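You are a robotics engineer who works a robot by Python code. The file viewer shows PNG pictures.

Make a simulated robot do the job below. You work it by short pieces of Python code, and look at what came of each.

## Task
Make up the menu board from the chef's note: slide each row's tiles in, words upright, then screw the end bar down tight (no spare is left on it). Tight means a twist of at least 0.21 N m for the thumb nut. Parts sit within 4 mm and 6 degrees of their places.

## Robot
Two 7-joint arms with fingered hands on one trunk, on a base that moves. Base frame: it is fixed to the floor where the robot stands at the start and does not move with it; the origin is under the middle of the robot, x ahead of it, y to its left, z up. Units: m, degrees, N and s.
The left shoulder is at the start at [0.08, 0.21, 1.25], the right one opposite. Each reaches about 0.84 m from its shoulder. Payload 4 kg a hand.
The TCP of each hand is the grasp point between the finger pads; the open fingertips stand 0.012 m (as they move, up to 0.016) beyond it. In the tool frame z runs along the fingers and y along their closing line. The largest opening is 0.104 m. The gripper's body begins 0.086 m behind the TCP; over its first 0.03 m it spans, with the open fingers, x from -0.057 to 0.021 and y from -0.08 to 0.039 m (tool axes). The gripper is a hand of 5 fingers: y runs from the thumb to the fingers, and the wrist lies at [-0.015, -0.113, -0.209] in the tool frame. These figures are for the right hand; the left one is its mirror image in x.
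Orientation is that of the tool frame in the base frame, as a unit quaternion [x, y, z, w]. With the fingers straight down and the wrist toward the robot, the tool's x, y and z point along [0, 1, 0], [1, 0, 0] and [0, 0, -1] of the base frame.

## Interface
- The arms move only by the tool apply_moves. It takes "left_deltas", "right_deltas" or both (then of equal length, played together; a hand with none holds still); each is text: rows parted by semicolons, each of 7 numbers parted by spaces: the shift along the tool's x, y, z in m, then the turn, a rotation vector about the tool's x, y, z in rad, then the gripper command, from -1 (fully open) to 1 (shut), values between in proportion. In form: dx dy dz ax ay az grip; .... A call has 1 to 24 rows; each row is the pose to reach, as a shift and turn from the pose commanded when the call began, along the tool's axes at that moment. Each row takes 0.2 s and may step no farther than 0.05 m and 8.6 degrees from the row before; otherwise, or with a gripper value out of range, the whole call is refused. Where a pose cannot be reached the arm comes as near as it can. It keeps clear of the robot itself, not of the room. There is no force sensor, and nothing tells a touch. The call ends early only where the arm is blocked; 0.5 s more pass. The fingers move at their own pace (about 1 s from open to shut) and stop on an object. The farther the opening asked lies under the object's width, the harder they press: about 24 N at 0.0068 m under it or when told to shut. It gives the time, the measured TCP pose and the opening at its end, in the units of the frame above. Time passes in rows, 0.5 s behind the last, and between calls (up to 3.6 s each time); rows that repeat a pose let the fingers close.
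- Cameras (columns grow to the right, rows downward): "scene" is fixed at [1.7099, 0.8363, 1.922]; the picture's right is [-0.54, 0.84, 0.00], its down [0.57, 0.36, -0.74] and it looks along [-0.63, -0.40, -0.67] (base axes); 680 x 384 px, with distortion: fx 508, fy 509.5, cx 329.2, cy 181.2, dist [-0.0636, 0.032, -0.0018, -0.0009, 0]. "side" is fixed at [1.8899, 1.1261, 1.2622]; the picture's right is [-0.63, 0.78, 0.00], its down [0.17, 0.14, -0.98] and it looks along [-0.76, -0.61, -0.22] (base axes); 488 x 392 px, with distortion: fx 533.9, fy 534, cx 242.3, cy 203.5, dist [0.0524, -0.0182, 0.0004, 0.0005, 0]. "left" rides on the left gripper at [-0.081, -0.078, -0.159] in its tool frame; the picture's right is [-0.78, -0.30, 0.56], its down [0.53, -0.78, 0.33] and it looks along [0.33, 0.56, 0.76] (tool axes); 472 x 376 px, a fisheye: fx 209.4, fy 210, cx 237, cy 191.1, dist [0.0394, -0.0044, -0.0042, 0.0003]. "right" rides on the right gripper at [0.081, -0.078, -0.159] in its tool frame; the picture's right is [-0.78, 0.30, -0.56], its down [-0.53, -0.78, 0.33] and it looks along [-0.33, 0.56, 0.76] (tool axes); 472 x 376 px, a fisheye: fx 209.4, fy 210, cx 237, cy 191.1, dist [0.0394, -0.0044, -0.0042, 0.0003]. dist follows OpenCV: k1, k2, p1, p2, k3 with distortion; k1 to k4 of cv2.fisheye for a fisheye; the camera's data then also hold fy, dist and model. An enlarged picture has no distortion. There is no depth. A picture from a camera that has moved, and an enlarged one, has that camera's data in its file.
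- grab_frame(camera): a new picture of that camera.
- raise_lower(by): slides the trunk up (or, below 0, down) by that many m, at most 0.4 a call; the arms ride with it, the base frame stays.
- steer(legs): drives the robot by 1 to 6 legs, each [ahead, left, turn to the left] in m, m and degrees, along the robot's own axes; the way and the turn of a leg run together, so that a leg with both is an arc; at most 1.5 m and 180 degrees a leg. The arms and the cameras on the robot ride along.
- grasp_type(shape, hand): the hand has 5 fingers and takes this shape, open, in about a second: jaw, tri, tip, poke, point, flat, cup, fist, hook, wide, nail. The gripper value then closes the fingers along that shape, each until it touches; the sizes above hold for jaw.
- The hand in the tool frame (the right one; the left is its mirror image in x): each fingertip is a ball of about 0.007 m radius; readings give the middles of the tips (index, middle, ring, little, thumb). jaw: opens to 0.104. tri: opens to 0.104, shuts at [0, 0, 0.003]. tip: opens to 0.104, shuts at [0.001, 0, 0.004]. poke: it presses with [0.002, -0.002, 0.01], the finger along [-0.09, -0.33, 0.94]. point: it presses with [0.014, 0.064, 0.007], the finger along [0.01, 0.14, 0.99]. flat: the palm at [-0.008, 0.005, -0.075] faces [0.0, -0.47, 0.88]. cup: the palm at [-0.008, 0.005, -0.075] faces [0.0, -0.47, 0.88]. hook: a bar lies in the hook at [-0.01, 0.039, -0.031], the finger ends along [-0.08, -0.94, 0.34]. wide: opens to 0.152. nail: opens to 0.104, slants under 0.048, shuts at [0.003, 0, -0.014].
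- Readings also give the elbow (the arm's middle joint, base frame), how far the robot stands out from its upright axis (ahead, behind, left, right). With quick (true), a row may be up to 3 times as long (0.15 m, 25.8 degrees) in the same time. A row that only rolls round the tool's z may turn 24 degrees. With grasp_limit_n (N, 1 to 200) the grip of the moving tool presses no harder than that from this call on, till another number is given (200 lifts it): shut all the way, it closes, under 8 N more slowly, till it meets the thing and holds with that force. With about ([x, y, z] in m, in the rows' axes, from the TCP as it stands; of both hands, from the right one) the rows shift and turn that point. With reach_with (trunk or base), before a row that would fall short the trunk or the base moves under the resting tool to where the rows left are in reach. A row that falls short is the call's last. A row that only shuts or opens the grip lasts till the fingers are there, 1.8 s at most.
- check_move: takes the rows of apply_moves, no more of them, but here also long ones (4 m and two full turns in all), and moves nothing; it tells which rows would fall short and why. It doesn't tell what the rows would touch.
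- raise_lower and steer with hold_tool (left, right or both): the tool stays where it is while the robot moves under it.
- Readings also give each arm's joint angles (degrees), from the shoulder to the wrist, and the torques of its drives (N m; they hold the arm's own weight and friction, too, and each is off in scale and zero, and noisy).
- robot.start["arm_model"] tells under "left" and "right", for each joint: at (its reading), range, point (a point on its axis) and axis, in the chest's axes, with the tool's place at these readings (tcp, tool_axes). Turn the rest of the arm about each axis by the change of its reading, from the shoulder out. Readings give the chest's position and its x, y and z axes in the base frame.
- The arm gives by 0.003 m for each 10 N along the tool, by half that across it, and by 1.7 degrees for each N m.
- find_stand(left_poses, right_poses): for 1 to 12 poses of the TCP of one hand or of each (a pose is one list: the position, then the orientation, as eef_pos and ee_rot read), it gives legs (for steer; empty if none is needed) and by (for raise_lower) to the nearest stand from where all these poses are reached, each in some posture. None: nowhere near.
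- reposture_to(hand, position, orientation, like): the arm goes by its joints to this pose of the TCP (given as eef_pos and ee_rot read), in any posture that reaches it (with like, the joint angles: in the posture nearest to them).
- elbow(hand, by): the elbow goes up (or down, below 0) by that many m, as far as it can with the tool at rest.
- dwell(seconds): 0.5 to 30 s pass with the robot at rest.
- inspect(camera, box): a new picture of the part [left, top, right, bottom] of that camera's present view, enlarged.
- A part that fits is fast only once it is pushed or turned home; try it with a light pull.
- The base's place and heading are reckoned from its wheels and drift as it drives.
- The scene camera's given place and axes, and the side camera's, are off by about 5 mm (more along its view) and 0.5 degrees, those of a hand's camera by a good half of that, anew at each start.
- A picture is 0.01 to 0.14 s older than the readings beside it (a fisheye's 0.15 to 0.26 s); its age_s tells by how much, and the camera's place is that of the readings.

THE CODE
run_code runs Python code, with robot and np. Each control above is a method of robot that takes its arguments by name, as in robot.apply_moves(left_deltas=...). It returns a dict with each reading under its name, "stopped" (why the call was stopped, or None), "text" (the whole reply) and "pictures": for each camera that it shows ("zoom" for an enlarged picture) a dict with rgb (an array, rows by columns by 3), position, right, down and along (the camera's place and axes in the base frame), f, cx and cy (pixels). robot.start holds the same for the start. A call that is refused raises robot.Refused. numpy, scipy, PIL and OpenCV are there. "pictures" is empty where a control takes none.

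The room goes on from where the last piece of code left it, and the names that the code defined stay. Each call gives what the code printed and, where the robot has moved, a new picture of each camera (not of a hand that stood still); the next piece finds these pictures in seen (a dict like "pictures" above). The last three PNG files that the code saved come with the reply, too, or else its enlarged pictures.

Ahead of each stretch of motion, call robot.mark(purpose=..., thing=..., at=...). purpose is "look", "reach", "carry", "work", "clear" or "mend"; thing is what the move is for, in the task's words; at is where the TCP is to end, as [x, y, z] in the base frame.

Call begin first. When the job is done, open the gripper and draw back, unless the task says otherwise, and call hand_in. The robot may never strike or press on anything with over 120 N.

Request:
begin()

```text
The code runs in /workdir/runs/start0.
time: 0.0
left_eef_pos: [0.533, 0.2993, 1.0978]
left_ee_rot: [0.707, 0.707, 0.0, -0.001]
left_opening: 0.1039
left_shape: jaw
left_fingertips: [[-0.0057, 0.058, 0.0026], [0.0113, 0.059, 0.004], [0.0289, 0.0592, -0.0006], [0.0434, 0.0568, -0.0189], [0.0, -0.0592, 0.0012]]
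left_joint angles: [20.4, 49.7, -4.0, 100.1, 14.2, -112.9, -6.9]
left_joint torques: [0.18, 13.18, 0.59, 2.76, 0.15, 0.91, 0.03]
left_elbow: [0.2809, 0.2862, 1.0408]
right_eef_pos: [0.5667, -0.1716, 1.1622]
right_ee_rot: [0.707, 0.707, -0.001, 0.001]
right_opening: 0.1035
right_shape: jaw
right_fingertips: [[0.0055, 0.0578, 0.0034], [-0.0112, 0.0595, 0.004], [-0.0281, 0.0589, 0.0001], [-0.0433, 0.057, -0.0188], [-0.0002, -0.0596, 0.0018]]
right_joint angles: [-19.7, 65.5, 21.6, 91.5, -23.8, -113.7, -14.2]
right_joint torques: [-0.39, 13.79, -1.78, 3.27, 0.29, 1.01, 0.07]
right_elbow: [0.3289, -0.1145, 1.1079]
trunk travel left (down, up): [-0.625, 0.215]
robot x, y, heading: [0.0007, -0.0039, 0.1]
stands out: [0.643, 0.27, 0.362, 0.292]
chest position: [0.0034, 0.0015, 1.2496]
chest axes: [[1.0, 0.0, -0.0031], [0.0, 1.0, -0.0006], [0.0031, 0.0006, 1.0]]
at 0 s; pictures: scene, right, left, side
```

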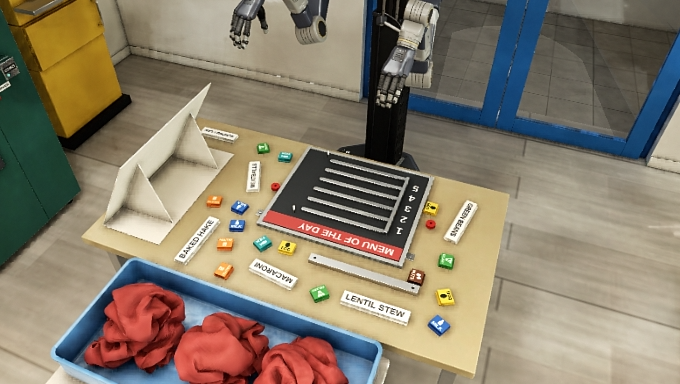

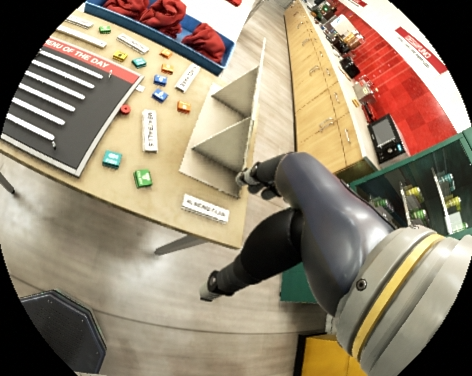

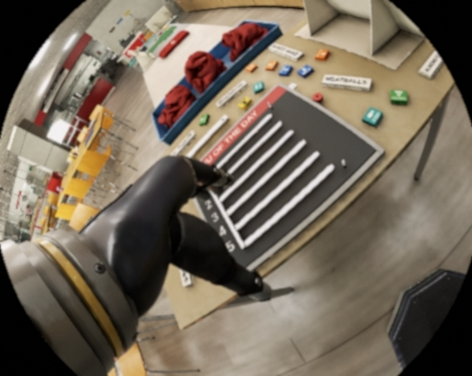

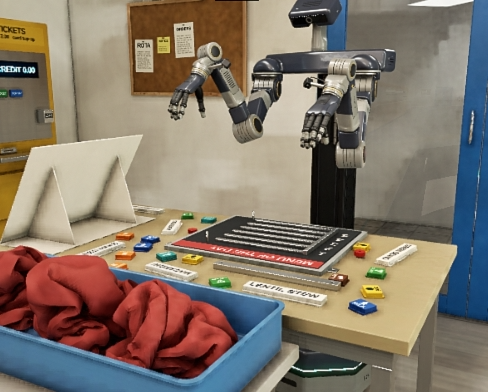

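```python
import numpy as np, cv2, os
from PIL import Image
print(robot.start.keys())
for k,v in robot.start['pictures'].items():
    print(k,{a:(b if a!='rgb' else b.shape) for a,b in v.items()})
print(robot.start['arm_model'])
z={}
z['a']=robot.inspect(camera='scene',box=[250,130,450,300])
z['b']=robot.inspect(camera='scene',box=[150,110,320,300])
z['c']=robot.inspect(camera='scene',box=[300,180,500,350])
print(z['a']['text'])
print({a:(b if a!='rgb' else b.shape) for a,b in z['a']['pictures']['zoom'].items()})
```

```text
dict_keys(['stopped', 'text', 'time', 'left_eef_pos', 'left_ee_rot', 'left_opening', 'left_shape', 'left_fingertips', 'left_joint angles', 'left_joint torques', 'left_elbow', 'right_eef_pos', 'right_ee_rot', 'right_opening', 'right_shape', 'right_fingertips', 'right_joint angles', 'right_joint torques', 'right_elbow', 'trunk travel left (down, up)', 'robot x, y, heading', 'stands out', 'chest position', 'chest axes', 'pictures', 'arm_model'])
scene {'position': array([1.7099, 0.8363, 1.922 ]), 'right': array([-0.5362,  0.8441,  0.    ]), 'down': array([ 0.5664,  0.3598, -0.7414]), 'along': array([-0.6258, -0.3976, -0.671 ]), 'f': 508.0, 'cx': 329.2, 'cy': 181.2, 'fy': 509.5, 'dist': array([-0.0636,  0.032 , -0.0018, -0.0009,  0.    ]), 'model': 'radial', 'age_s': 0.039, 'rgb': (384, 680, 3)}
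right {'position': array([ 0.4869, -0.0914,  1.3227]), 'right': array([ 0.2954, -0.776 ,  0.5573]), 'down': array([-0.7782, -0.5338, -0.3308]), 'along': array([ 0.5543, -0.336 , -0.7615]), 'f': 209.4, 'cx': 237.0, 'cy': 191.1, 'fy': 210.0, 'dist': array([ 0.0394, -0.0044, -0.0042,  0.0003]), 'model': 'fisheye', 'age_s': 0.231, 'rgb': (376, 472, 3)}
left {'position': array([0.4536, 0.2182, 1.2567]), 'right': array([-0.2966, -0.7757, -0.557 ]), 'down': array([-0.777 ,  0.5351, -0.3316]), 'along': array([ 0.5552,  0.3343, -0.7615]), 'f': 209.4, 'cx': 237.0, 'cy': 191.1, 'fy': 210.0, 'dist': array([ 0.0394, -0.0044, -0.0042,  0.0003]), 'model': 'fisheye', 'age_s': 0.25, 'rgb': (376, 472, 3)}
side {'position': array([1.8899, 1.1261, 1.2622]), 'right': array([-0.6278,  0.7784,  0.    ]), 'down': array([ 0.1681,  0.1356, -0.9764]), 'along': array([-0.76  , -0.613 , -0.2159]), 'f': 533.9, 'cx': 242.3, 'cy': 203.5, 'fy': 534.0, 'dist': array([ 0.0524, -0.0182,  0.0004,  0.0005,  0.    ]), 'model': 'radial', 'age_s': 0.023, 'rgb': (392, 488, 3)}
{'left': {'at': [20.4, 49.68, -3.96, 100.09, 14.25, -112.93, -6.92], 'range': [[-107.0, 107.0], [-66.0, 124.0], [-147.0, 147.0], [2.0, 147.0], [-164.0, 164.0], [-115.0, 115.0], [-172.0, 172.0]], 'point': [[0.076, 0.2092, 0.0705], [0.0762, 0.2092, 0.0005], [0.1407, 0.2332, -0.0576], [0.2786, 0.2859, -0.2082], [0.3095, 0.2907, -0.1152], [0.4098, 0.3133, 0.061], [0.4522, 0.3133, 0.0053]], 'axis': [[-0.0031, -0.0006, 1.0], [0.3486, -0.9373, 0.0005], [-0.7166, -0.2662, 0.6446], [0.3061, -0.9506, -0.0523], [-0.4914, -0.1107, -0.8638], [0.096, -0.9927, 0.0726], [-0.6057, -0.0004, 0.7957]], 'slides': [False, False, False, False, False, False, False], 'tcp': [0.5243, 0.2984, -0.1477], 'tool_axes': [[-0.0001, 1.0, 0.0004], [1.0, 0.0001, 0.0049], [0.0049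, 0.0004, -1.0]]}, 'right': {'at': [-19.7, 65.49, 21.62, 91.51, -23.84, -113.74, -14.23], 'range': [[-107.0, 107.0], [-66.0, 124.0], [-147.0, 147.0], [2.0, 147.0], [-164.0, 164.0], [-115.0, 115.0], [-172.0, 172.0]], 'point': [[0.076, -0.2108, 0.0702], [0.0762, -0.2108, 0.0002], [0.1534, -0.1831, -0.0369], [0.3239, -0.1143, -0.1404], [0.3508, -0.142, -0.0502], [0.445, -0.188, 0.1248], [0.4874, -0.188, 0.0691]], 'axis': [[0.0031, 0.0006, -1.0], [0.3371, -0.9415, 0.0004], [0.8579, 0.307, -0.412], [0.1705, -0.9265, -0.3354], [0.4619, -0.2255, 0.8578], [-0.196, -0.9692, -0.1493], [0.6058, 0.0, -0.7956]], 'slides': [False, False, False, False, False, False, False], 'tcp': [0.5596, -0.173, -0.0839], 'tool_axes': [[0.0003, 1.0, 0.0003], [1.0, -0.0003, 0.005], [0.005, 0.0003, -1.0]]}}
2.25 times; it has an f, cx and cy of its own
{'position': array([1.7099, 0.8363, 1.922 ]), 'right': array([-0.5362,  0.8441,  0.    ]), 'down': array([ 0.5664,  0.3598, -0.7414]), 'along': array([-0.6258, -0.3976, -0.671 ]), 'f': 1145.3, 'cx': 292.3, 'cy': 115.4, 'age_s': 0.039, 'rgb': (385, 680, 3)}
at 0 s; pictures: 002_zoom.png, 003_zoom.png, 004_zoom.png
```

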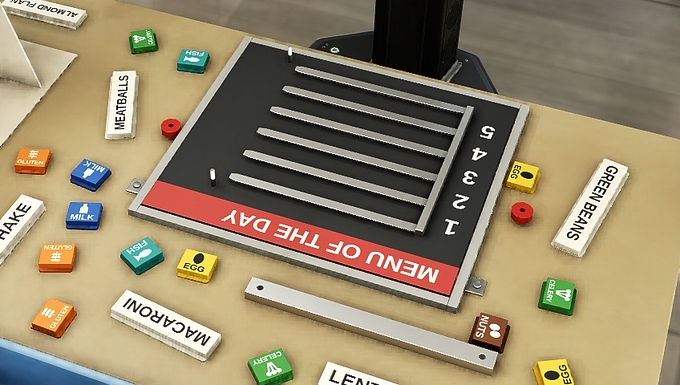

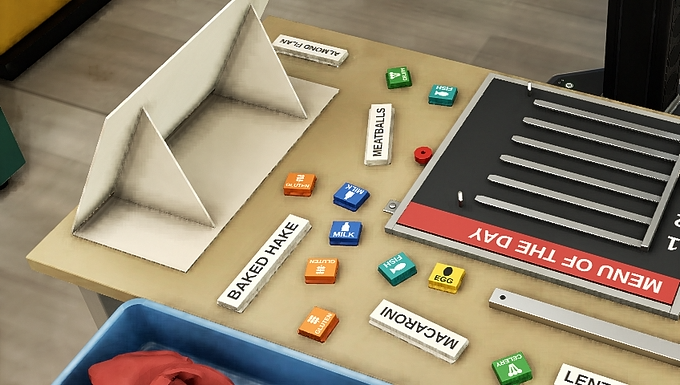

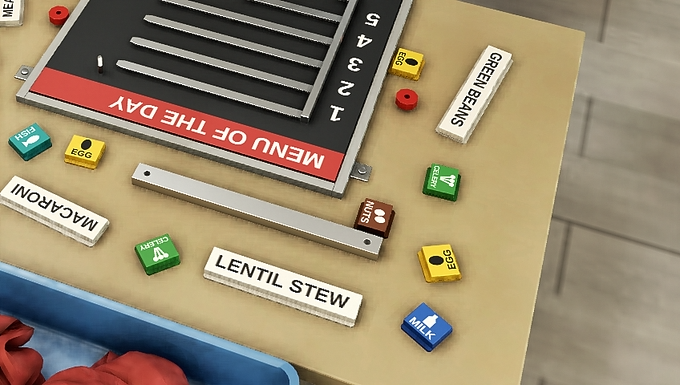

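```python
def save(name,pic,scale=1):
    im=Image.fromarray(pic['rgb'] if isinstance(pic,dict) else pic)
    if scale!=1: im=im.resize((int(im.width*scale),int(im.height*scale)),Image.LANCZOS)
    im.save(name)
def zoom(cam,box):
    return robot.inspect(camera=cam,box=[int(round(b)) for b in box])['pictures']['zoom']
Z={}
Z['s1']=zoom('scene',[255,135,365,240])
Z['s2']=zoom('scene',[340,150,450,270])
Z['d1']=zoom('side',[160,195,280,275])
for k in Z: save(k+'.png',Z[k],1.5); print(k,Z[k]['rgb'].shape,Z[k]['f'])
```

```text
s1 (385, 680, 3) 1864.6
s2 (385, 680, 3) 1623.9
d1 (392, 488, 3) 2172.4
at 0 s; pictures: s1.png, s2.png, d1.png
```

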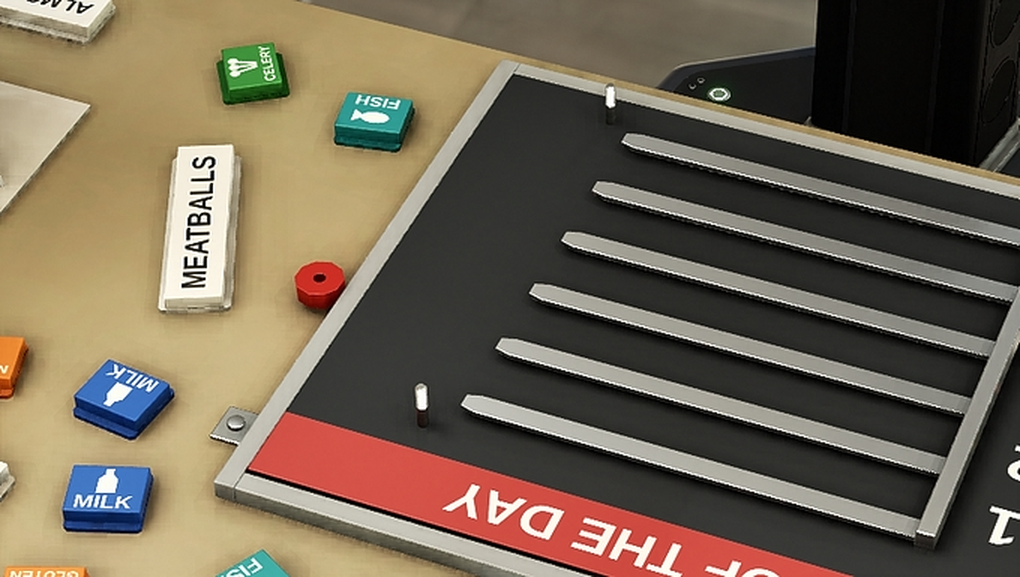

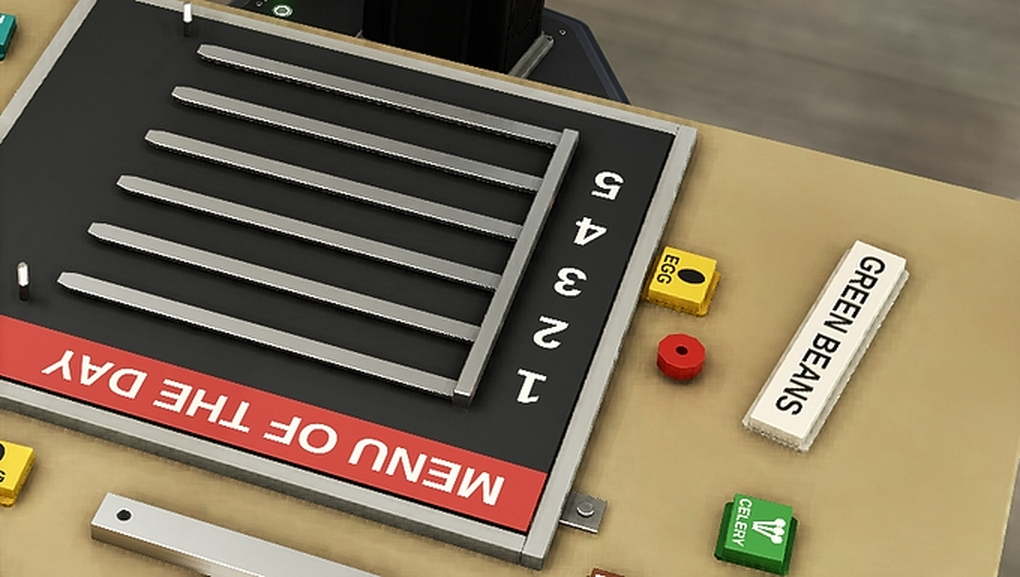

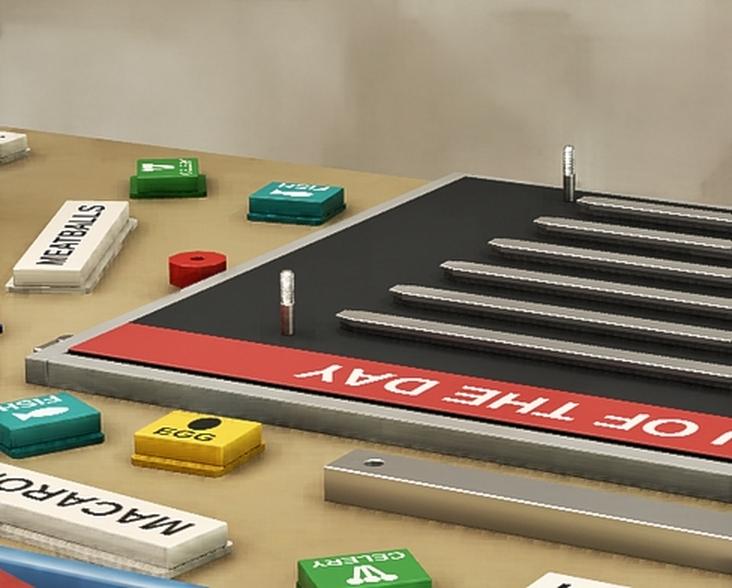

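```python
from scipy.spatial.transform import Rotation as Rot
from scipy.optimize import least_squares
def camR(p): 
    R=np.array([p['right'],p['down'],p['along']],float)
    U,S,V=np.linalg.svd(R); return U@V
def ray(p,u,v):
    fy=p.get('fy',p['f']); m=p.get('model',None)
    K=np.array([[p['f'],0,p['cx']],[0,fy,p['cy']],[0,0,1.]])
    if m=='fisheye':
        xd=(u-p['cx'])/p['f']; yd=(v-p['cy'])/fy; td=np.hypot(xd,yd); k=p['dist']; t=td
        for _ in range(30): t=td/(1+k[0]*t**2+k[1]*t**4+k[2]*t**6+k[3]*t**8)
        d=np.array([xd/td*np.sin(t),yd/td*np.sin(t),np.cos(t)]) if td>1e-9 else np.array([0,0,1.])
    elif m=='radial':
        x=cv2.undistortPoints(np.array([[[u,v]]],float),K,np.array(p['dist'],float))[0,0]; d=np.array([x[0],x[1],1])
    else: d=np.array([(u-p['cx'])/p['f'],(v-p['cy'])/fy,1])
    d=camR(p).T@d
    return np.array(p['position'],float),d/np.linalg.norm(d)
def proj(p,X):
    X=np.atleast_2d(np.array(X,float)); c=(X-np.array(p['position']))@camR(p).T
    fy=p.get('fy',p['f']); m=p.get('model',None)
    if m=='fisheye':
        r=np.hypot(c[:,0],c[:,1]); t=np.arctan2(r,c[:,2]); k=p['dist']
        td=t*(1+k[0]*t**2+k[1]*t**4+k[2]*t**6+k[3]*t**8); x=c[:,0]/(r+1e-12)*td; y=c[:,1]/(r+1e-12)*td
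    else:
        x=c[:,0]/c[:,2]; y=c[:,1]/c[:,2]
        if m=='radial':
            k1,k2,p1,p2,k3=p['dist']; r2=x*x+y*y; s=1+k1*r2+k2*r2**2+k3*r2**3
            x,y=x*s+2*p1*x*y+p2*(r2+2*x*x), y*s+p1*(r2+2*y*y)+2*p2*x*y
    return np.stack([p['f']*x+p['cx'],fy*y+p['cy']],1)
def onz(p,u,v,z):
    o,d=ray(p,u,v); return o+d*(z-o[2])/d[2]
def tri(*obs):
    A=np.zeros((3,3)); b=np.zeros(3); rs=[]
    for p,u,v in obs:
        o,d=ray(p,u,v); M=np.eye(3)-np.outer(d,d); A+=M; b+=M@o; rs.append((o,M))
    X=np.linalg.solve(A,b); return X,[float(np.linalg.norm(M@(X-o))) for o,M in rs]
np.set_printoptions(precision=4,suppress=True,linewidth=160)
s=1.5
for n,a,b in [('stud far top',(421,385),(287,271)),('stud far base',(423,427),(289,334)),('stud near top',(610,86),(569,146)),('stud near base',(611,123),(570,201)),('nut hole',(319,278),(197,257)),('corner near',(506,61),(462,174)),('corner far',(215,482),(26,358)),('rail0 tip',(463,401),(337,314)),('rail5 tip',(623,139),(578,199))]:
    print(n,*tri((Z['s1'],a[0]/s,a[1]/s),(Z['d1'],b[0]/s,b[1]/s)))
S0=robot.start['pictures']
R1=zoom('right',[160,20,290,230]); save('r1.png',R1,2)
R2=zoom('right',[0,20,200,200]); save('r2.png',R2,2)
L1=zoom('left',[190,40,440,260]); save('l1.png',L1,2)
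print({a:(b if a!='rgb' else b.shape) for a,b in R1.items()})
```

```text
stud far top [0.8814 0.1902 0.8828] [0.0015704326849607453, 0.0015704326849611296]
stud far base [0.8842 0.1926 0.8552] [0.002169823163043771, 0.002169823163043767]
stud near top [0.6154 0.1393 0.8825] [0.0021053962815914934, 0.0021053962815913998]
stud near base [0.6145 0.1394 0.8535] [0.0021157722228654285, 0.0021157722228654966]
nut hole [0.8218 0.0766 0.8571] [0.0019820306838796297, 0.0019820306838796748]
corner near [0.5945 0.0505 0.8502] [0.0028195732097204104, 0.002819573209720277]
corner far [0.9731 0.1217 0.8519] [0.0016556106452745955, 0.0016556106452745155]
rail0 tip [0.8624 0.2025 0.8613] [0.0012500269410228005, 0.001250026941022926]
rail5 tip [0.6312 0.1579 0.8608] [0.0016445375417296398, 0.0016445375417298367]
{'position': array([ 0.4869, -0.0914,  1.3227]), 'right': array([ 0.2954, -0.776 ,  0.5573]), 'down': array([-0.7782, -0.5338, -0.3308]), 'along': array([ 0.5543, -0.336 , -0.7615]), 'f': 369.0, 'cx': 265.9, 'cy': 399.8, 'age_s': 0.231, 'rgb': (472, 472, 3)}
at 0 s; pictures: r1.png, r2.png, l1.png
```

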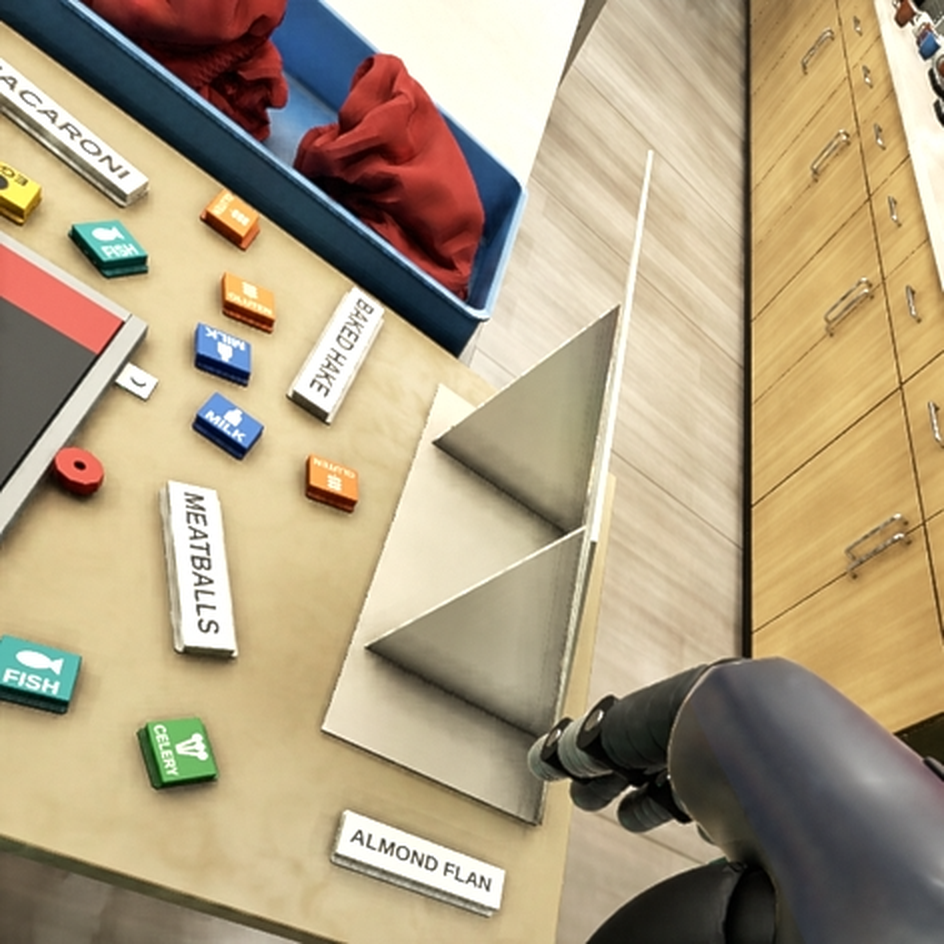

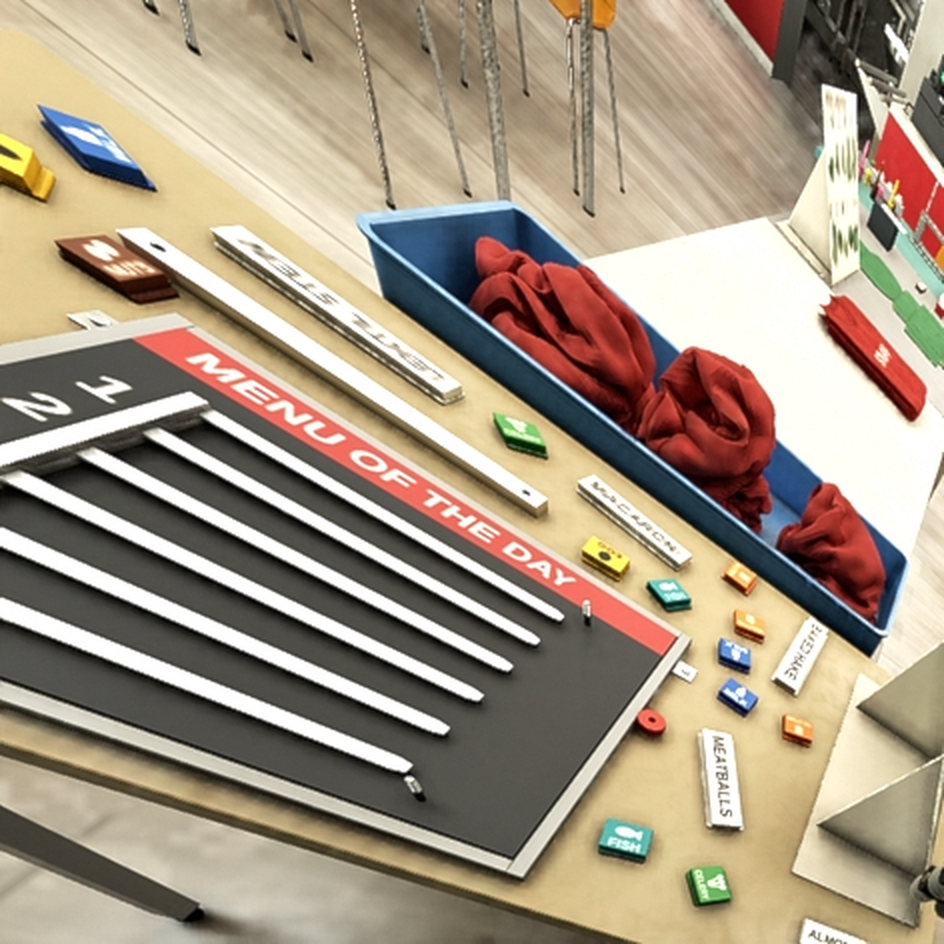

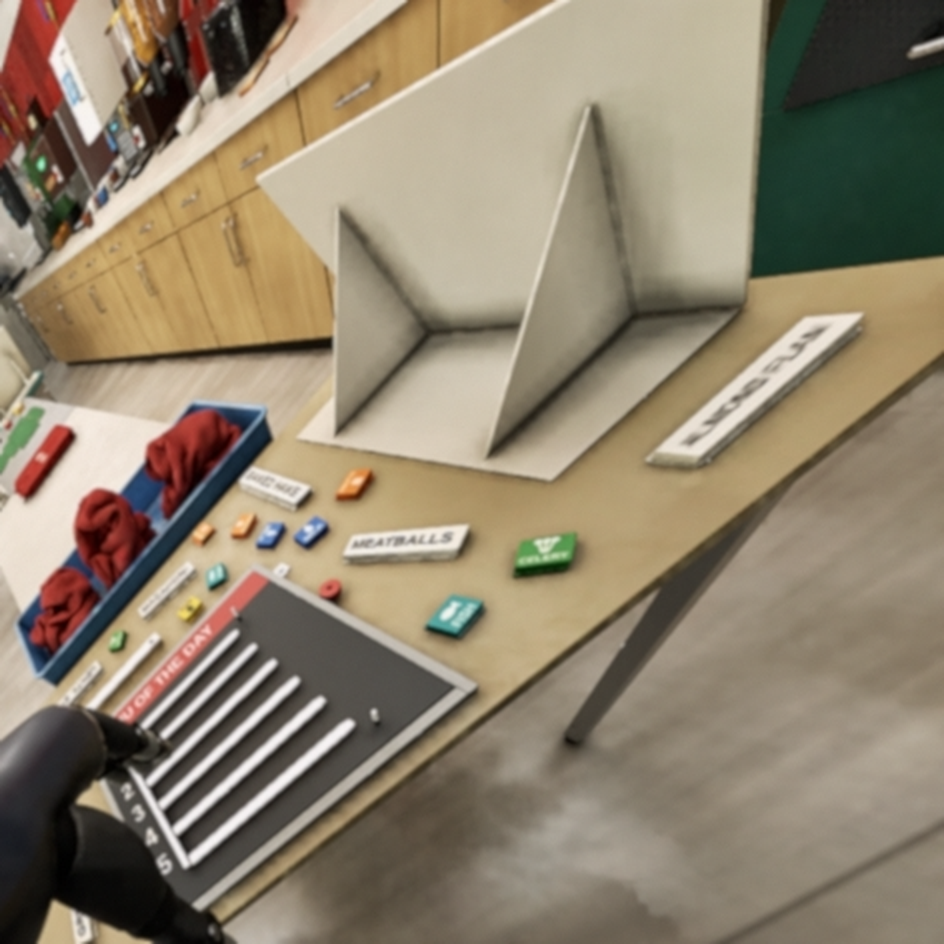

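```python
def ortho(pics,z,xr,yr,res=0.001,grid=0.05):
    xs=np.arange(xr[1],xr[0],-res); ys=np.arange(yr[1],yr[0],-res)
    Y,X=np.meshgrid(ys,xs); P=np.stack([X.ravel(),Y.ravel(),np.full(X.size,z)],1)
    out=np.zeros(X.shape+(3,),np.uint8); best=np.full(X.shape,-1e9)
    for p in pics:
        uv=proj(p,P); h,w=p['rgb'].shape[:2]
        u=uv[:,0].reshape(X.shape).astype(np.float32); v=uv[:,1].reshape(X.shape).astype(np.float32)
        im=cv2.remap(p['rgb'],u,v,cv2.INTER_CUBIC)
        sc=np.minimum(np.minimum(u,w-1-u),np.minimum(v,h-1-v))
        front=((P-p['position'])@np.array(p['along'])>0).reshape(X.shape)
        m=(sc>best)&(sc>=0)&front; out[m]=im[m]; best[m]=sc[m]
    if grid:
        for x in np.arange(np.ceil(xr[0]/grid)*grid,xr[1],grid):
            r=int(round((xr[1]-x)/res)); cv2.line(out,(0,r),(8,r),(0,0,255),1); cv2.putText(out,'%.2f'%x,(10,r+4),0,0.4,(0,0,255),1)
        for y in np.arange(np.ceil(yr[0]/grid)*grid,yr[1],grid):
            c=int(round((yr[1]-y)/res)); cv2.line(out,(c,0),(c,8),(0,0,255),1); cv2.putText(out,'%.2f'%y,(c-14,20),0,0.35,(0,0,255),1)
    return out
def scene_mosaic():
    ps=[]
    for v in range(110,380,55):
        for u in range(70,520,100):
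            ps.append(zoom('scene',[u,v,u+120,min(v+68,384)]))
    return ps
M0=scene_mosaic()
o=ortho(M0,0.858,(0.5,1.25),(-0.45,0.8),0.0008); save('map0.png',o); print(o.shape)
for n,a,b in [('stand top near',(211,83),(143,134)),('stand top far',(120,167),(33,148))]:
    print(n,*tri((S0['scene'],*a),(S0['side'],*b)))
for n,a in [('base',(235,154)),('base',(159,244)),('base',(104,225)),('table',(82,238)),('table',(509,194)),('table',(476,374)),('table',(200,117))]:
    print(n,onz(S0['scene'],*a,0.845))
```

```text
(938, 1563, 3)
stand top near [ 0.7705 -0.1824  1.1117] [0.002922854358480285, 0.0029228543584807537]
stand top far [ 1.1845 -0.1098  1.1094] [0.002587373129994967, 0.002587373129995426]
base [ 0.7607 -0.142   0.845 ]
base [ 1.1816 -0.0634  0.845 ]
base [ 1.2181 -0.2535  0.845 ]
table [ 1.2862 -0.2661  0.845 ]
table [0.4568 0.7005 0.845 ]
table [1.0731 0.8235 0.845 ]
table [ 0.6643 -0.3922  0.845 ]
at 0 s; pictures: map0.png
```

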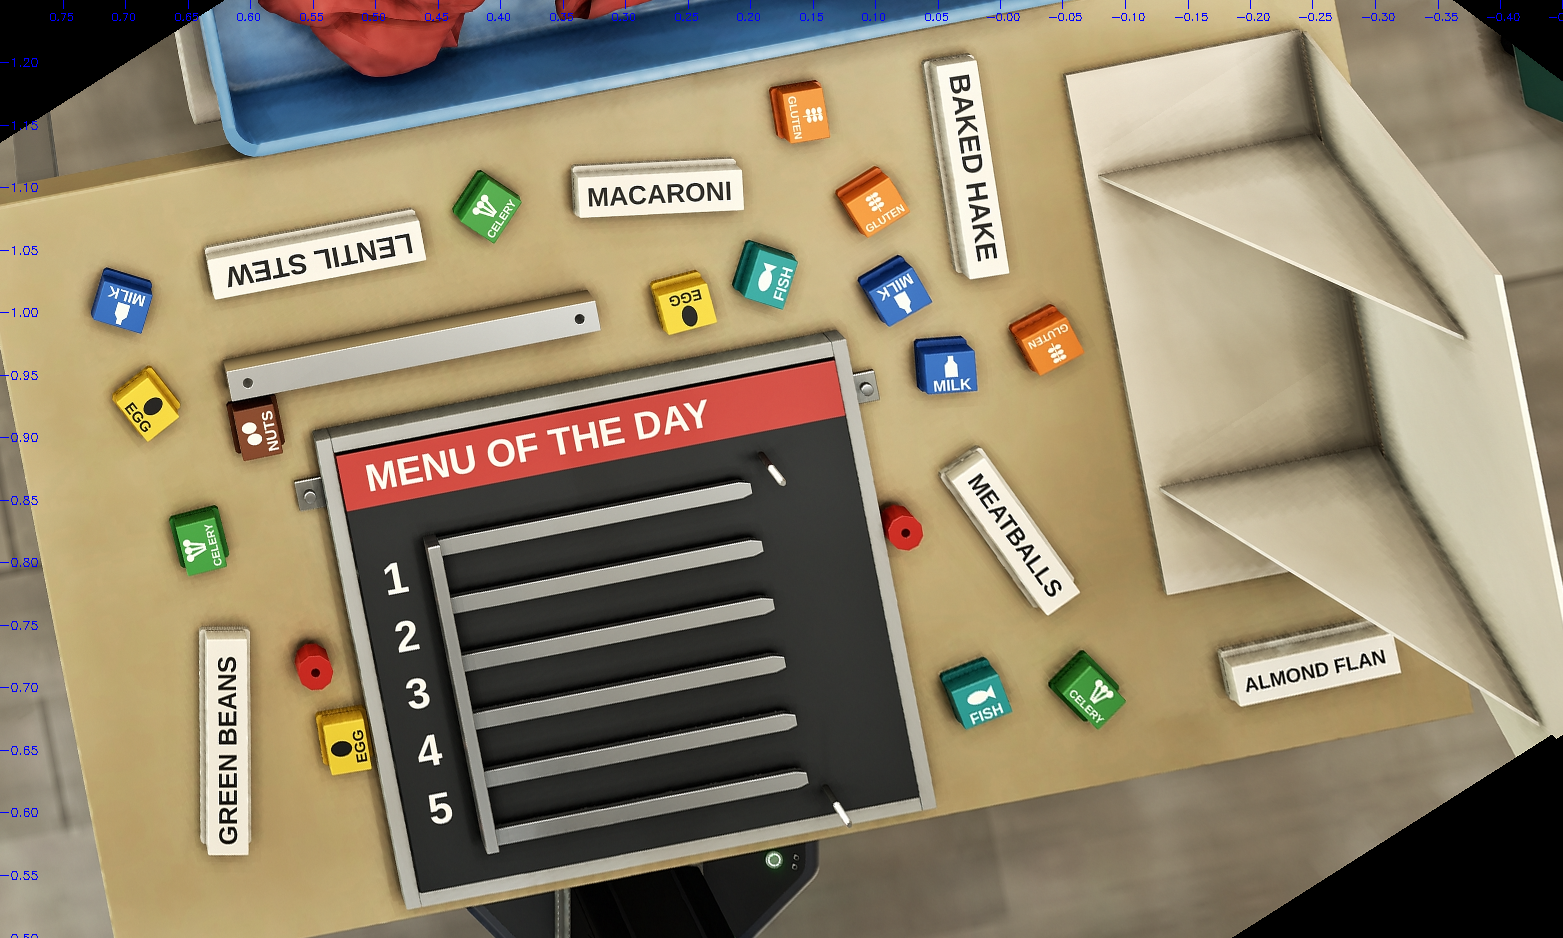

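```python
from scipy.spatial.transform import Slerp
RD=Rot.from_matrix(np.array([[0,1,0],[1,0,0],[0,0,-1.]]))
def ori(yaw,pitch=0,roll=0):
    # yaw about base z; pitch>0: fingers point away from the wrist side (forward)
    return Rot.from_euler('z',yaw,degrees=True)*Rot.from_euler('y',-pitch,degrees=True)*Rot.from_euler('x',roll,degrees=True)*RD
last=dict(robot.start)
def meas(h,r=None):
    r=r or last
    return np.array(r[h+'_eef_pos'],float),Rot.from_quat(r[h+'_ee_rot'])
CAM={}
for h in('left','right'):
    p,R=meas(h); pic=S0[h]
    CAM[h]=(R.inv().apply(pic['position']-p),camR(pic)@R.as_matrix())
    print(h,CAM[h])
def fakecam(h,p,R):
    c=dict(S0[h]); c['position']=np.array(p)+R.apply(CAM[h][0]); M=CAM[h][1]@R.as_matrix().T
    c['right'],c['down'],c['along']=M; return c
note=np.array([[0.77,-0.185,1.11],[1.185,-0.11,1.11],[1.218,-0.255,0.85],[0.80,-0.33,0.85]])
def torows(p0,R0,poses):
    rows=[]
    for p,R,g in poses:
        d=R0.inv().apply(np.array(p)-p0); a=(R0.inv()*R).as_rotvec()
        rows.append(' '.join('%.5f'%x for x in list(d)+list(a))+' %.4f'%g)
    return '; '.join(rows)
for yaw,pit,p in [(35,15,(0.62,-0.52,1.16)),(40,20,(0.64,-0.50,1.17)),(30,20,(0.65,-0.55,1.15))]:
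    c=fakecam('right',p,ori(yaw,pit)); print(c['position'],proj(c,note).round())
    v=c['position']-note.mean(0); n=np.cross(note[3]-note[0],note[1]-note[0]); print('off normal',np.degrees(np.arccos(abs(v@n)/np.linalg.norm(v)/np.linalg.norm(n))))
    print(robot.check_move(right_deltas=torows(*meas('right'),[(p,ori(yaw,pit),-1)]))['text'])
print(onz(S0['scene'],80,172,0),onz(S0['scene'],0,272,0),onz(S0['scene'],130,100,0))
```

```text
left (array([-0.0809, -0.0796, -0.1589]), array([[-0.7766, -0.2958,  0.5563],
       [ 0.5347, -0.7765,  0.3334],
       [ 0.3333,  0.5563,  0.7612]]))
right (array([ 0.0797, -0.0798, -0.1607]), array([[-0.7776,  0.2954, -0.5551],
       [-0.5329, -0.7782,  0.3323],
       [-0.3338,  0.5542,  0.7625]]))
[ 0.477  -0.5227  1.2946] [[173.  73.]
 [252.  83.]
 [236. 153.]
 [164. 190.]]
off normal 60.31968897335042
every row is in reach
right fingertips at the last pose, as now bent (base frame): [[0.662, -0.483, 1.172], [0.672, -0.496, 1.172], [0.681, -0.511, 1.175], [0.684, -0.527, 1.193], [0.572, -0.553, 1.143]]
[ 0.4892 -0.5224  1.2937] [[173.  96.]
 [252. 108.]
 [235. 178.]
 [161. 214.]]
off normal 59.720943559564425
right hand would fall short: row 1 (row 1: joint 4 at its end (1 is at the shoulder); short by 0.004 m and 0.0 degrees; the last pose is in reach with the trunk moved by 0.05 m; with reach_with the robot looks for a place from which the rows are in reach)
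right fingertips at the last pose, as now bent (base frame): [[0.677, -0.46, 1.187], [0.689, -0.473, 1.187], [0.699, -0.487, 1.19], [0.702, -0.503, 1.208], [0.597, -0.536, 1.148]]
[ 0.4976 -0.5459  1.2737] [[138.  66.]
 [222.  77.]
 [210. 150.]
 [136. 190.]]
off normal 58.34077302981906
right hand would fall short: row 1 (row 1: joint 4 at its end (1 is at the shoulder); short by 0.014 m and 1.0 degrees; no clear posture reaches the last pose from here; it does with the base 0.1 m ahead and 0.0 to the left; it does with the tool turned by [-7.0, -28.0, -7.0] degrees about the base axes; with reach_with the robot looks for a place from which the rows are in reach)
right fingertips at the last pose, as now bent (base frame): [[0.694, -0.518, 1.167], [0.703, -0.532, 1.167], [0.711, -0.547, 1.17], [0.711, -0.565, 1.187], [0.601, -0.578, 1.128]]
[ 0.63   -1.5691  0.    ] [ 1.3124 -1.2858  0.    ] [-0.0471 -1.9118  0.    ]
at 0 s; pictures: scene, side
```

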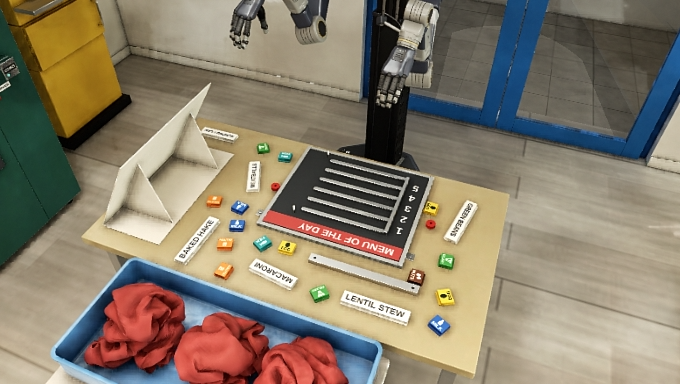

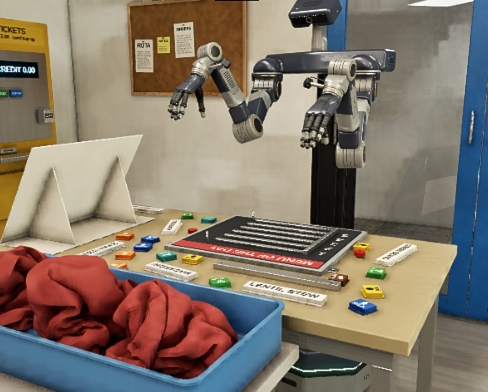

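```python
CMD={h:list(meas(h))+[-1.0] for h in('left','right')}
LOG=[]
def upd(r):
    global last
    last=r; LOG.append({k:v for k,v in r.items() if k not in('pictures',)}); return r
def plan(start,wps,vmax=0.045,wmax=8.0,blend=0.03,v0=0.012,vend=0.006,acc=0.014):
    """wps: (pos,Rot,grip[,speed cap on the leg to it]); returns rows (pos,Rot,grip) on a path with rounded corners"""
    P=[np.array(start[0],float)];Rs=[start[1]];G=[start[2]];V=[]
    for w in wps:
        P.append(np.array(w[0],float));Rs.append(w[1] if w[1] is not None else Rs[-1]);G.append(w[2] if w[2] is not None else G[-1]);V.append(w[3] if len(w)>3 else vmax)
    L=[max(np.linalg.norm(P[i+1]-P[i]),(Rs[i].inv()*Rs[i+1]).magnitude()/np.radians(wmax)*vmax,1e-4) for i in range(len(wps))]
    S=np.r_[0,np.cumsum(L)]; sl=Slerp(S,Rot.concatenate(Rs)); P=np.array(P)
    def lin(s): return np.array([np.interp(s,S,P[:,k]) for k in range(3)])
    def pos(s):
        for i in range(1,len(S)-1):
            b=min(blend,L[i-1]*0.45,L[i]*0.45)
            if abs(s-S[i])<b:
                t=(s-S[i]+b)/(2*b); return (1-t)**2*lin(S[i]-b)+2*t*(1-t)*P[i]+t*t*lin(S[i]+b)
        return lin(s)
    ss=np.linspace(0,S[-1],800); ds=ss[1]
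    cap=np.array([V[min(np.searchsorted(S,s,side='right')-1,len(V)-1)] for s in ss])
    cap[0]=min(cap[0],v0); cap[-1]=min(cap[-1],vend)
    for i in range(1,len(ss)): cap[i]=min(cap[i],np.sqrt(cap[i-1]**2+2*acc*ds))
    for i in range(len(ss)-2,-1,-1): cap[i]=min(cap[i],np.sqrt(cap[i+1]**2+2*acc*ds))
    T=np.r_[0,np.cumsum(ds/(0.5*(cap[1:]+cap[:-1])))]; n=max(1,int(np.ceil(T[-1])))
    out=[]
    for k in range(1,n+1):
        s=min(np.interp(T[-1]*k/n,T,ss),S[-1]); out.append((pos(s),sl(s),float(np.interp(s,S,G))))
    return out
def show(r,h):
    p,R=meas(h,r); c=CMD[h]
    print(h,'t',r['time'],'pos',p,'err mm',((p-c[0])*1000).round(1),'rot err',np.degrees((R*c[1].inv()).as_rotvec()).round(2),'open',r[h+'_opening'],'q',r[h+'_joint angles'],'STOP '+str(r['stopped']) if r['stopped'] else '')
def play(rows,**kw):
    """rows: {hand:[(p,R,g),...]}"""
    n=max(len(v) for v in rows.values())
    rows={h:v+[v[-1]]*(n-len(v)) for h,v in rows.items()}
    for i in range(0,n,24):
        a={h+'_deltas':torows(CMD[h][0],CMD[h][1],v[i:i+24]) for h,v in rows.items()}
        r=upd(robot.apply_moves(**a,**kw))
        for h,v in rows.items(): CMD[h]=list(v[i:i+24][-1])
        if r['stopped']:
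            print(r['text']); break
    for h in rows: show(r,h)
    return r
def go(h,wps,kw={},**pk): return play({h:plan(CMD[h],wps,**pk)},**kw)
robot.mark(purpose='look',thing="chef's note",at=[0.62,-0.52,1.16])
r=go('right',[((0.62,-0.52,1.16),ori(35,15),-1)])
print(r['text'])
N1=zoom('right',[150,60,270,200]); save('n1.png',N1,2)
```

```text
right t 3.3 pos [ 0.6175 -0.5207  1.1588] err mm [-2.5 -0.7 -1.2] rot err [ 0.05  0.28 -0.12] open 0.1037 q [40.5, 91.9, 38.9, 16.0, 11.8, -95.5, -76.0] 
time: 3.3
left_eef_pos: [0.5307, 0.2984, 1.1002]
left_ee_rot: [0.707, 0.707, 0.0, -0.001]
left_opening: 0.1039
left_shape: jaw
left_fingertips: [[-0.0057, 0.058, 0.0026], [0.0113, 0.059, 0.004], [0.0289, 0.0592, -0.0006], [0.0434, 0.0568, -0.0189], [0.0, -0.0592, 0.0012]]
left_joint angles: [20.4, 49.8, -3.9, 100.0, 14.3, -113.0, -6.9]
left_joint torques: [0.31, 13.06, 0.52, 2.86, 0.2, 0.92, 0.02]
left_elbow: [0.2809, 0.2862, 1.0408]
right_eef_pos: [0.6175, -0.5207, 1.1588]
right_ee_rot: [0.459, 0.879, 0.115, 0.058]
right_opening: 0.1037
right_shape: jaw
right_fingertips: [[0.0055, 0.0578, 0.0034], [-0.0112, 0.0595, 0.004], [-0.0281, 0.0589, 0.0001], [-0.0433, 0.057, -0.0188], [-0.0002, -0.0596, 0.0018]]
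right_joint angles: [40.5, 91.9, 38.9, 16.0, 11.8, -95.5, -76.0]
right_joint torques: [-0.49, 18.09, 0.36, 4.98, 1.18, 0.37, 0.17]
right_elbow: [0.3164, -0.3926, 1.2478]
right joints allow a turn about the tool's z of: [150.0, 0.0]
trunk travel left (down, up): [-0.625, 0.215]
robot x, y, heading: [0.0007, -0.0039, 0.1]
stands out: [0.694, 0.27, 0.361, 0.687]
chest position: [0.0039, -0.0007, 1.2508]
chest axes: [[1.0, 0.0, -0.0032], [0.0, 1.0, 0.0007], [0.0032, -0.0007, 1.0]]
at 3 s; pictures: scene, right, side, n1.png
```

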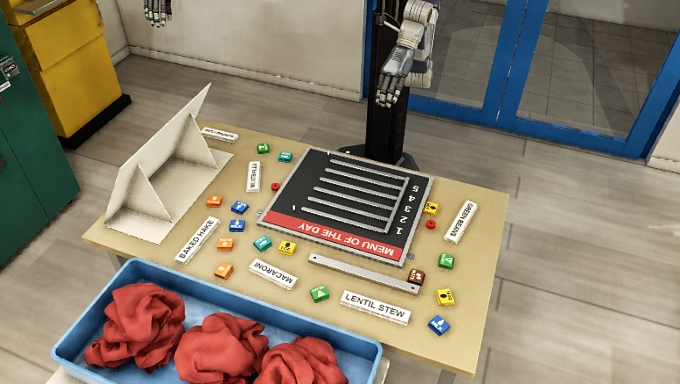

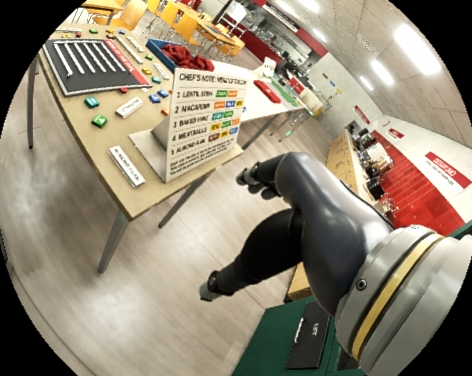

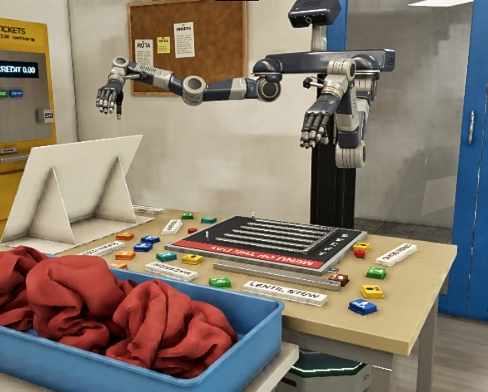

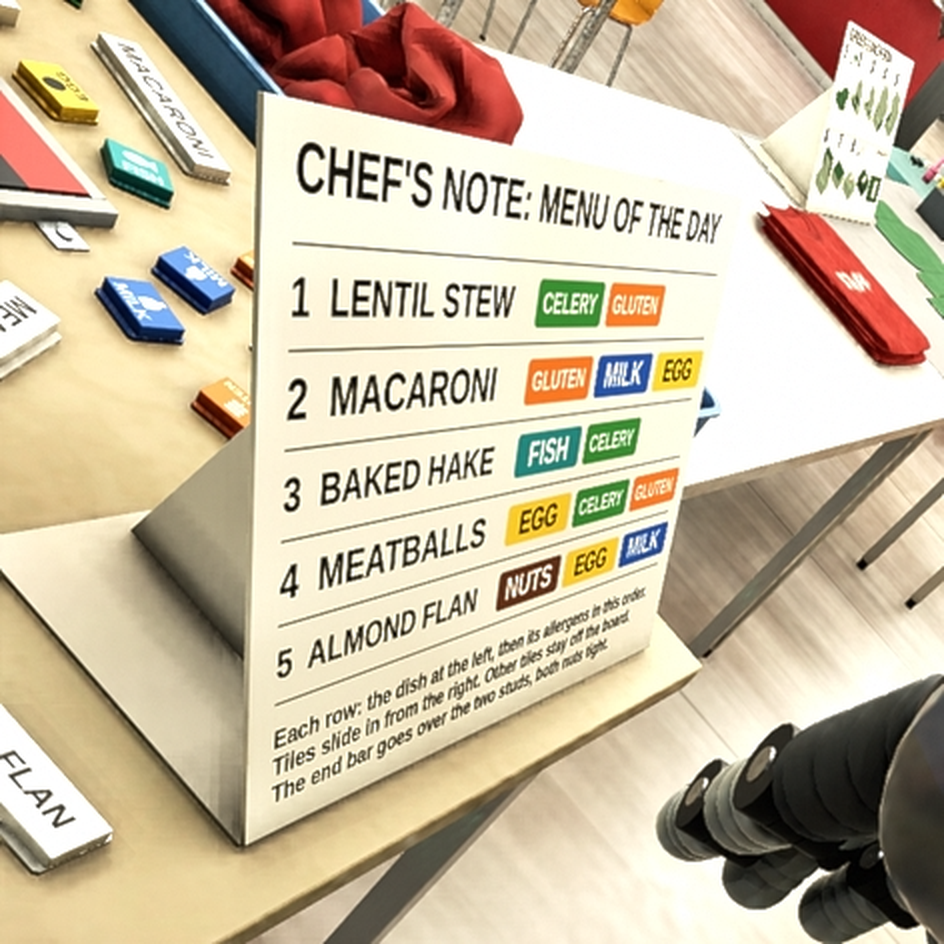

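```python
import time
N2=zoom('right',[165,85,250,180]); save('n2.png',N2,2)
N3=zoom('right',[50,35,125,130]); save('n3.png',N3,2)
D2=zoom('side',[170,235,252,290]); save('d2.png',D2,2.2)
P1=dict(seen)
```

```text
at 3 s; pictures: n2.png, n3.png, d2.png
```

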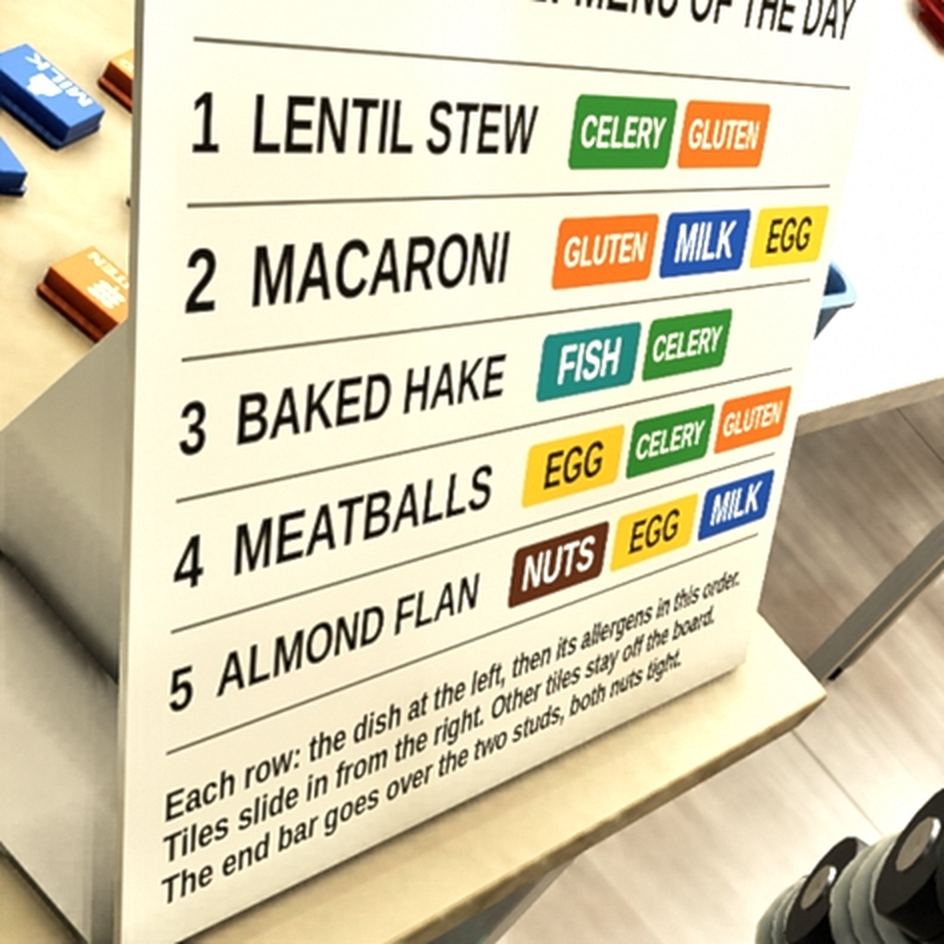

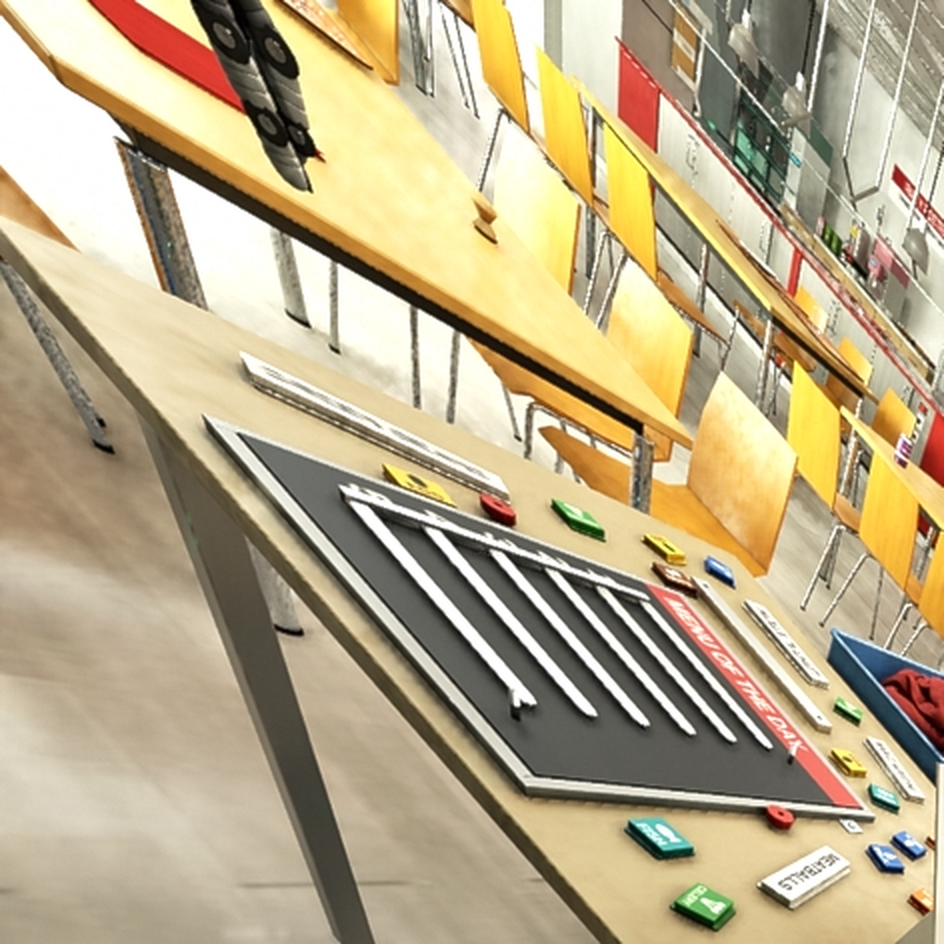

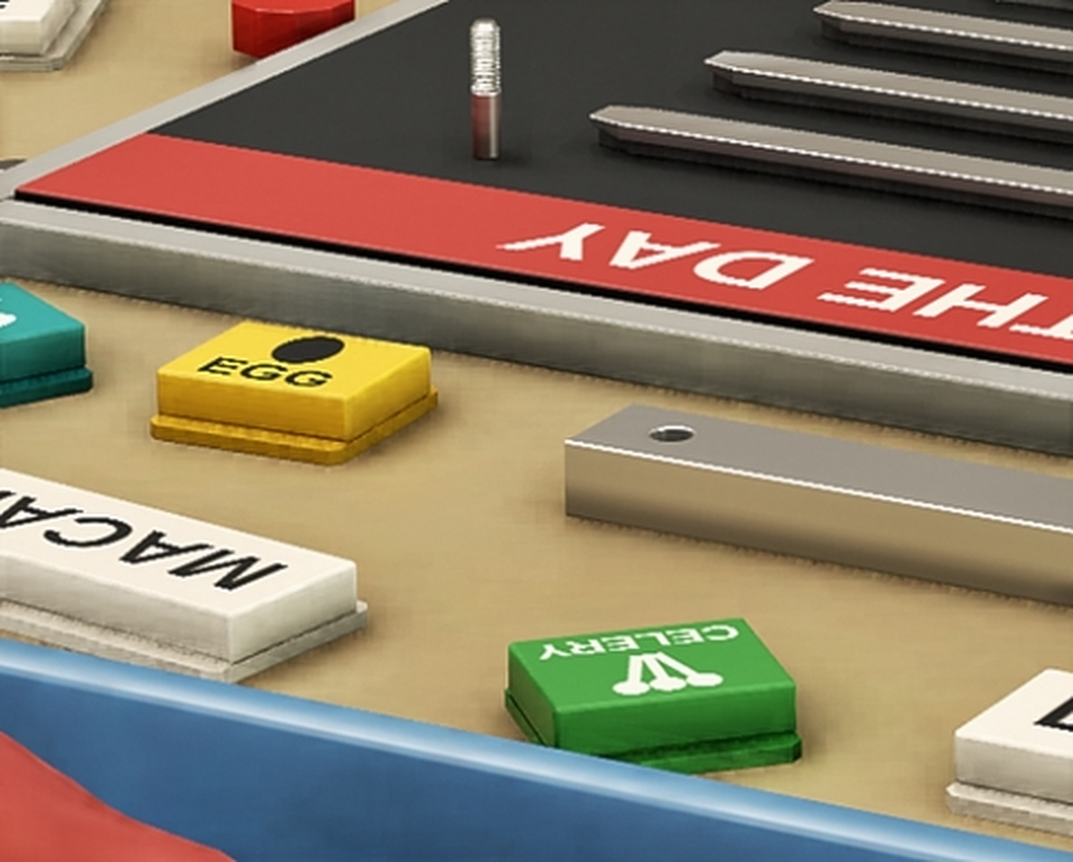

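```python
def px(u,v,s): return ((u+0.5)/s-0.5,(v+0.5)/s-0.5)
def height(p,top,bot,zb,s):
    B=onz(p,*px(*bot,s),zb); o,d=ray(p,*px(*top,s)); t=((B-o)[:2]@d[:2])/(d[:2]@d[:2]); return (o+t*d)[2]-zb,B
print('bar',height(D2,(566,440),(567,514),0.842,2.2))
print('egg body',height(D2,(345,404),(345,441),0.846,2.2))
print('egg flange',height(D2,(329,444),(329,465),0.842,2.2))
print('mac body',height(D2,(229,617),(229,661),0.846,2.2))
print('stud',height(D2,(485,18),(485,157),0.854,2.2),height(D2,(485,93),(485,157),0.854,2.2))
print('frame',height(D2,(600,313),(600,369),0.842,2.2))
print(D2['f'])
A=zoom('side',[225,208,306,273]); save('a.png',A,2.2)
B=zoom('side',[290,218,371,283]); save('b.png',B,2.2)
C=zoom('scene',[265,170,378,234]); save('c.png',C,2)
```

```text
bar (np.float64(0.013921334068210611), array([1.0056, 0.3254, 0.842 ]))
egg body (np.float64(0.007098085762103912), array([1.0098, 0.2747, 0.846 ]))
egg flange (np.float64(0.004030929632932945), array([1.013 , 0.2736, 0.842 ]))
mac body (np.float64(0.007763553717046068), array([1.1042, 0.3381, 0.846 ]))
stud (np.float64(0.02942598985317535), array([0.8792, 0.1896, 0.854 ])) (np.float64(0.013581057647427452), array([0.8792, 0.1896, 0.854 ]))
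frame (np.float64(0.011163656005639178), array([0.9402, 0.2751, 0.842 ]))
3180.7
at 3 s; pictures: a.png, b.png, c.png
```

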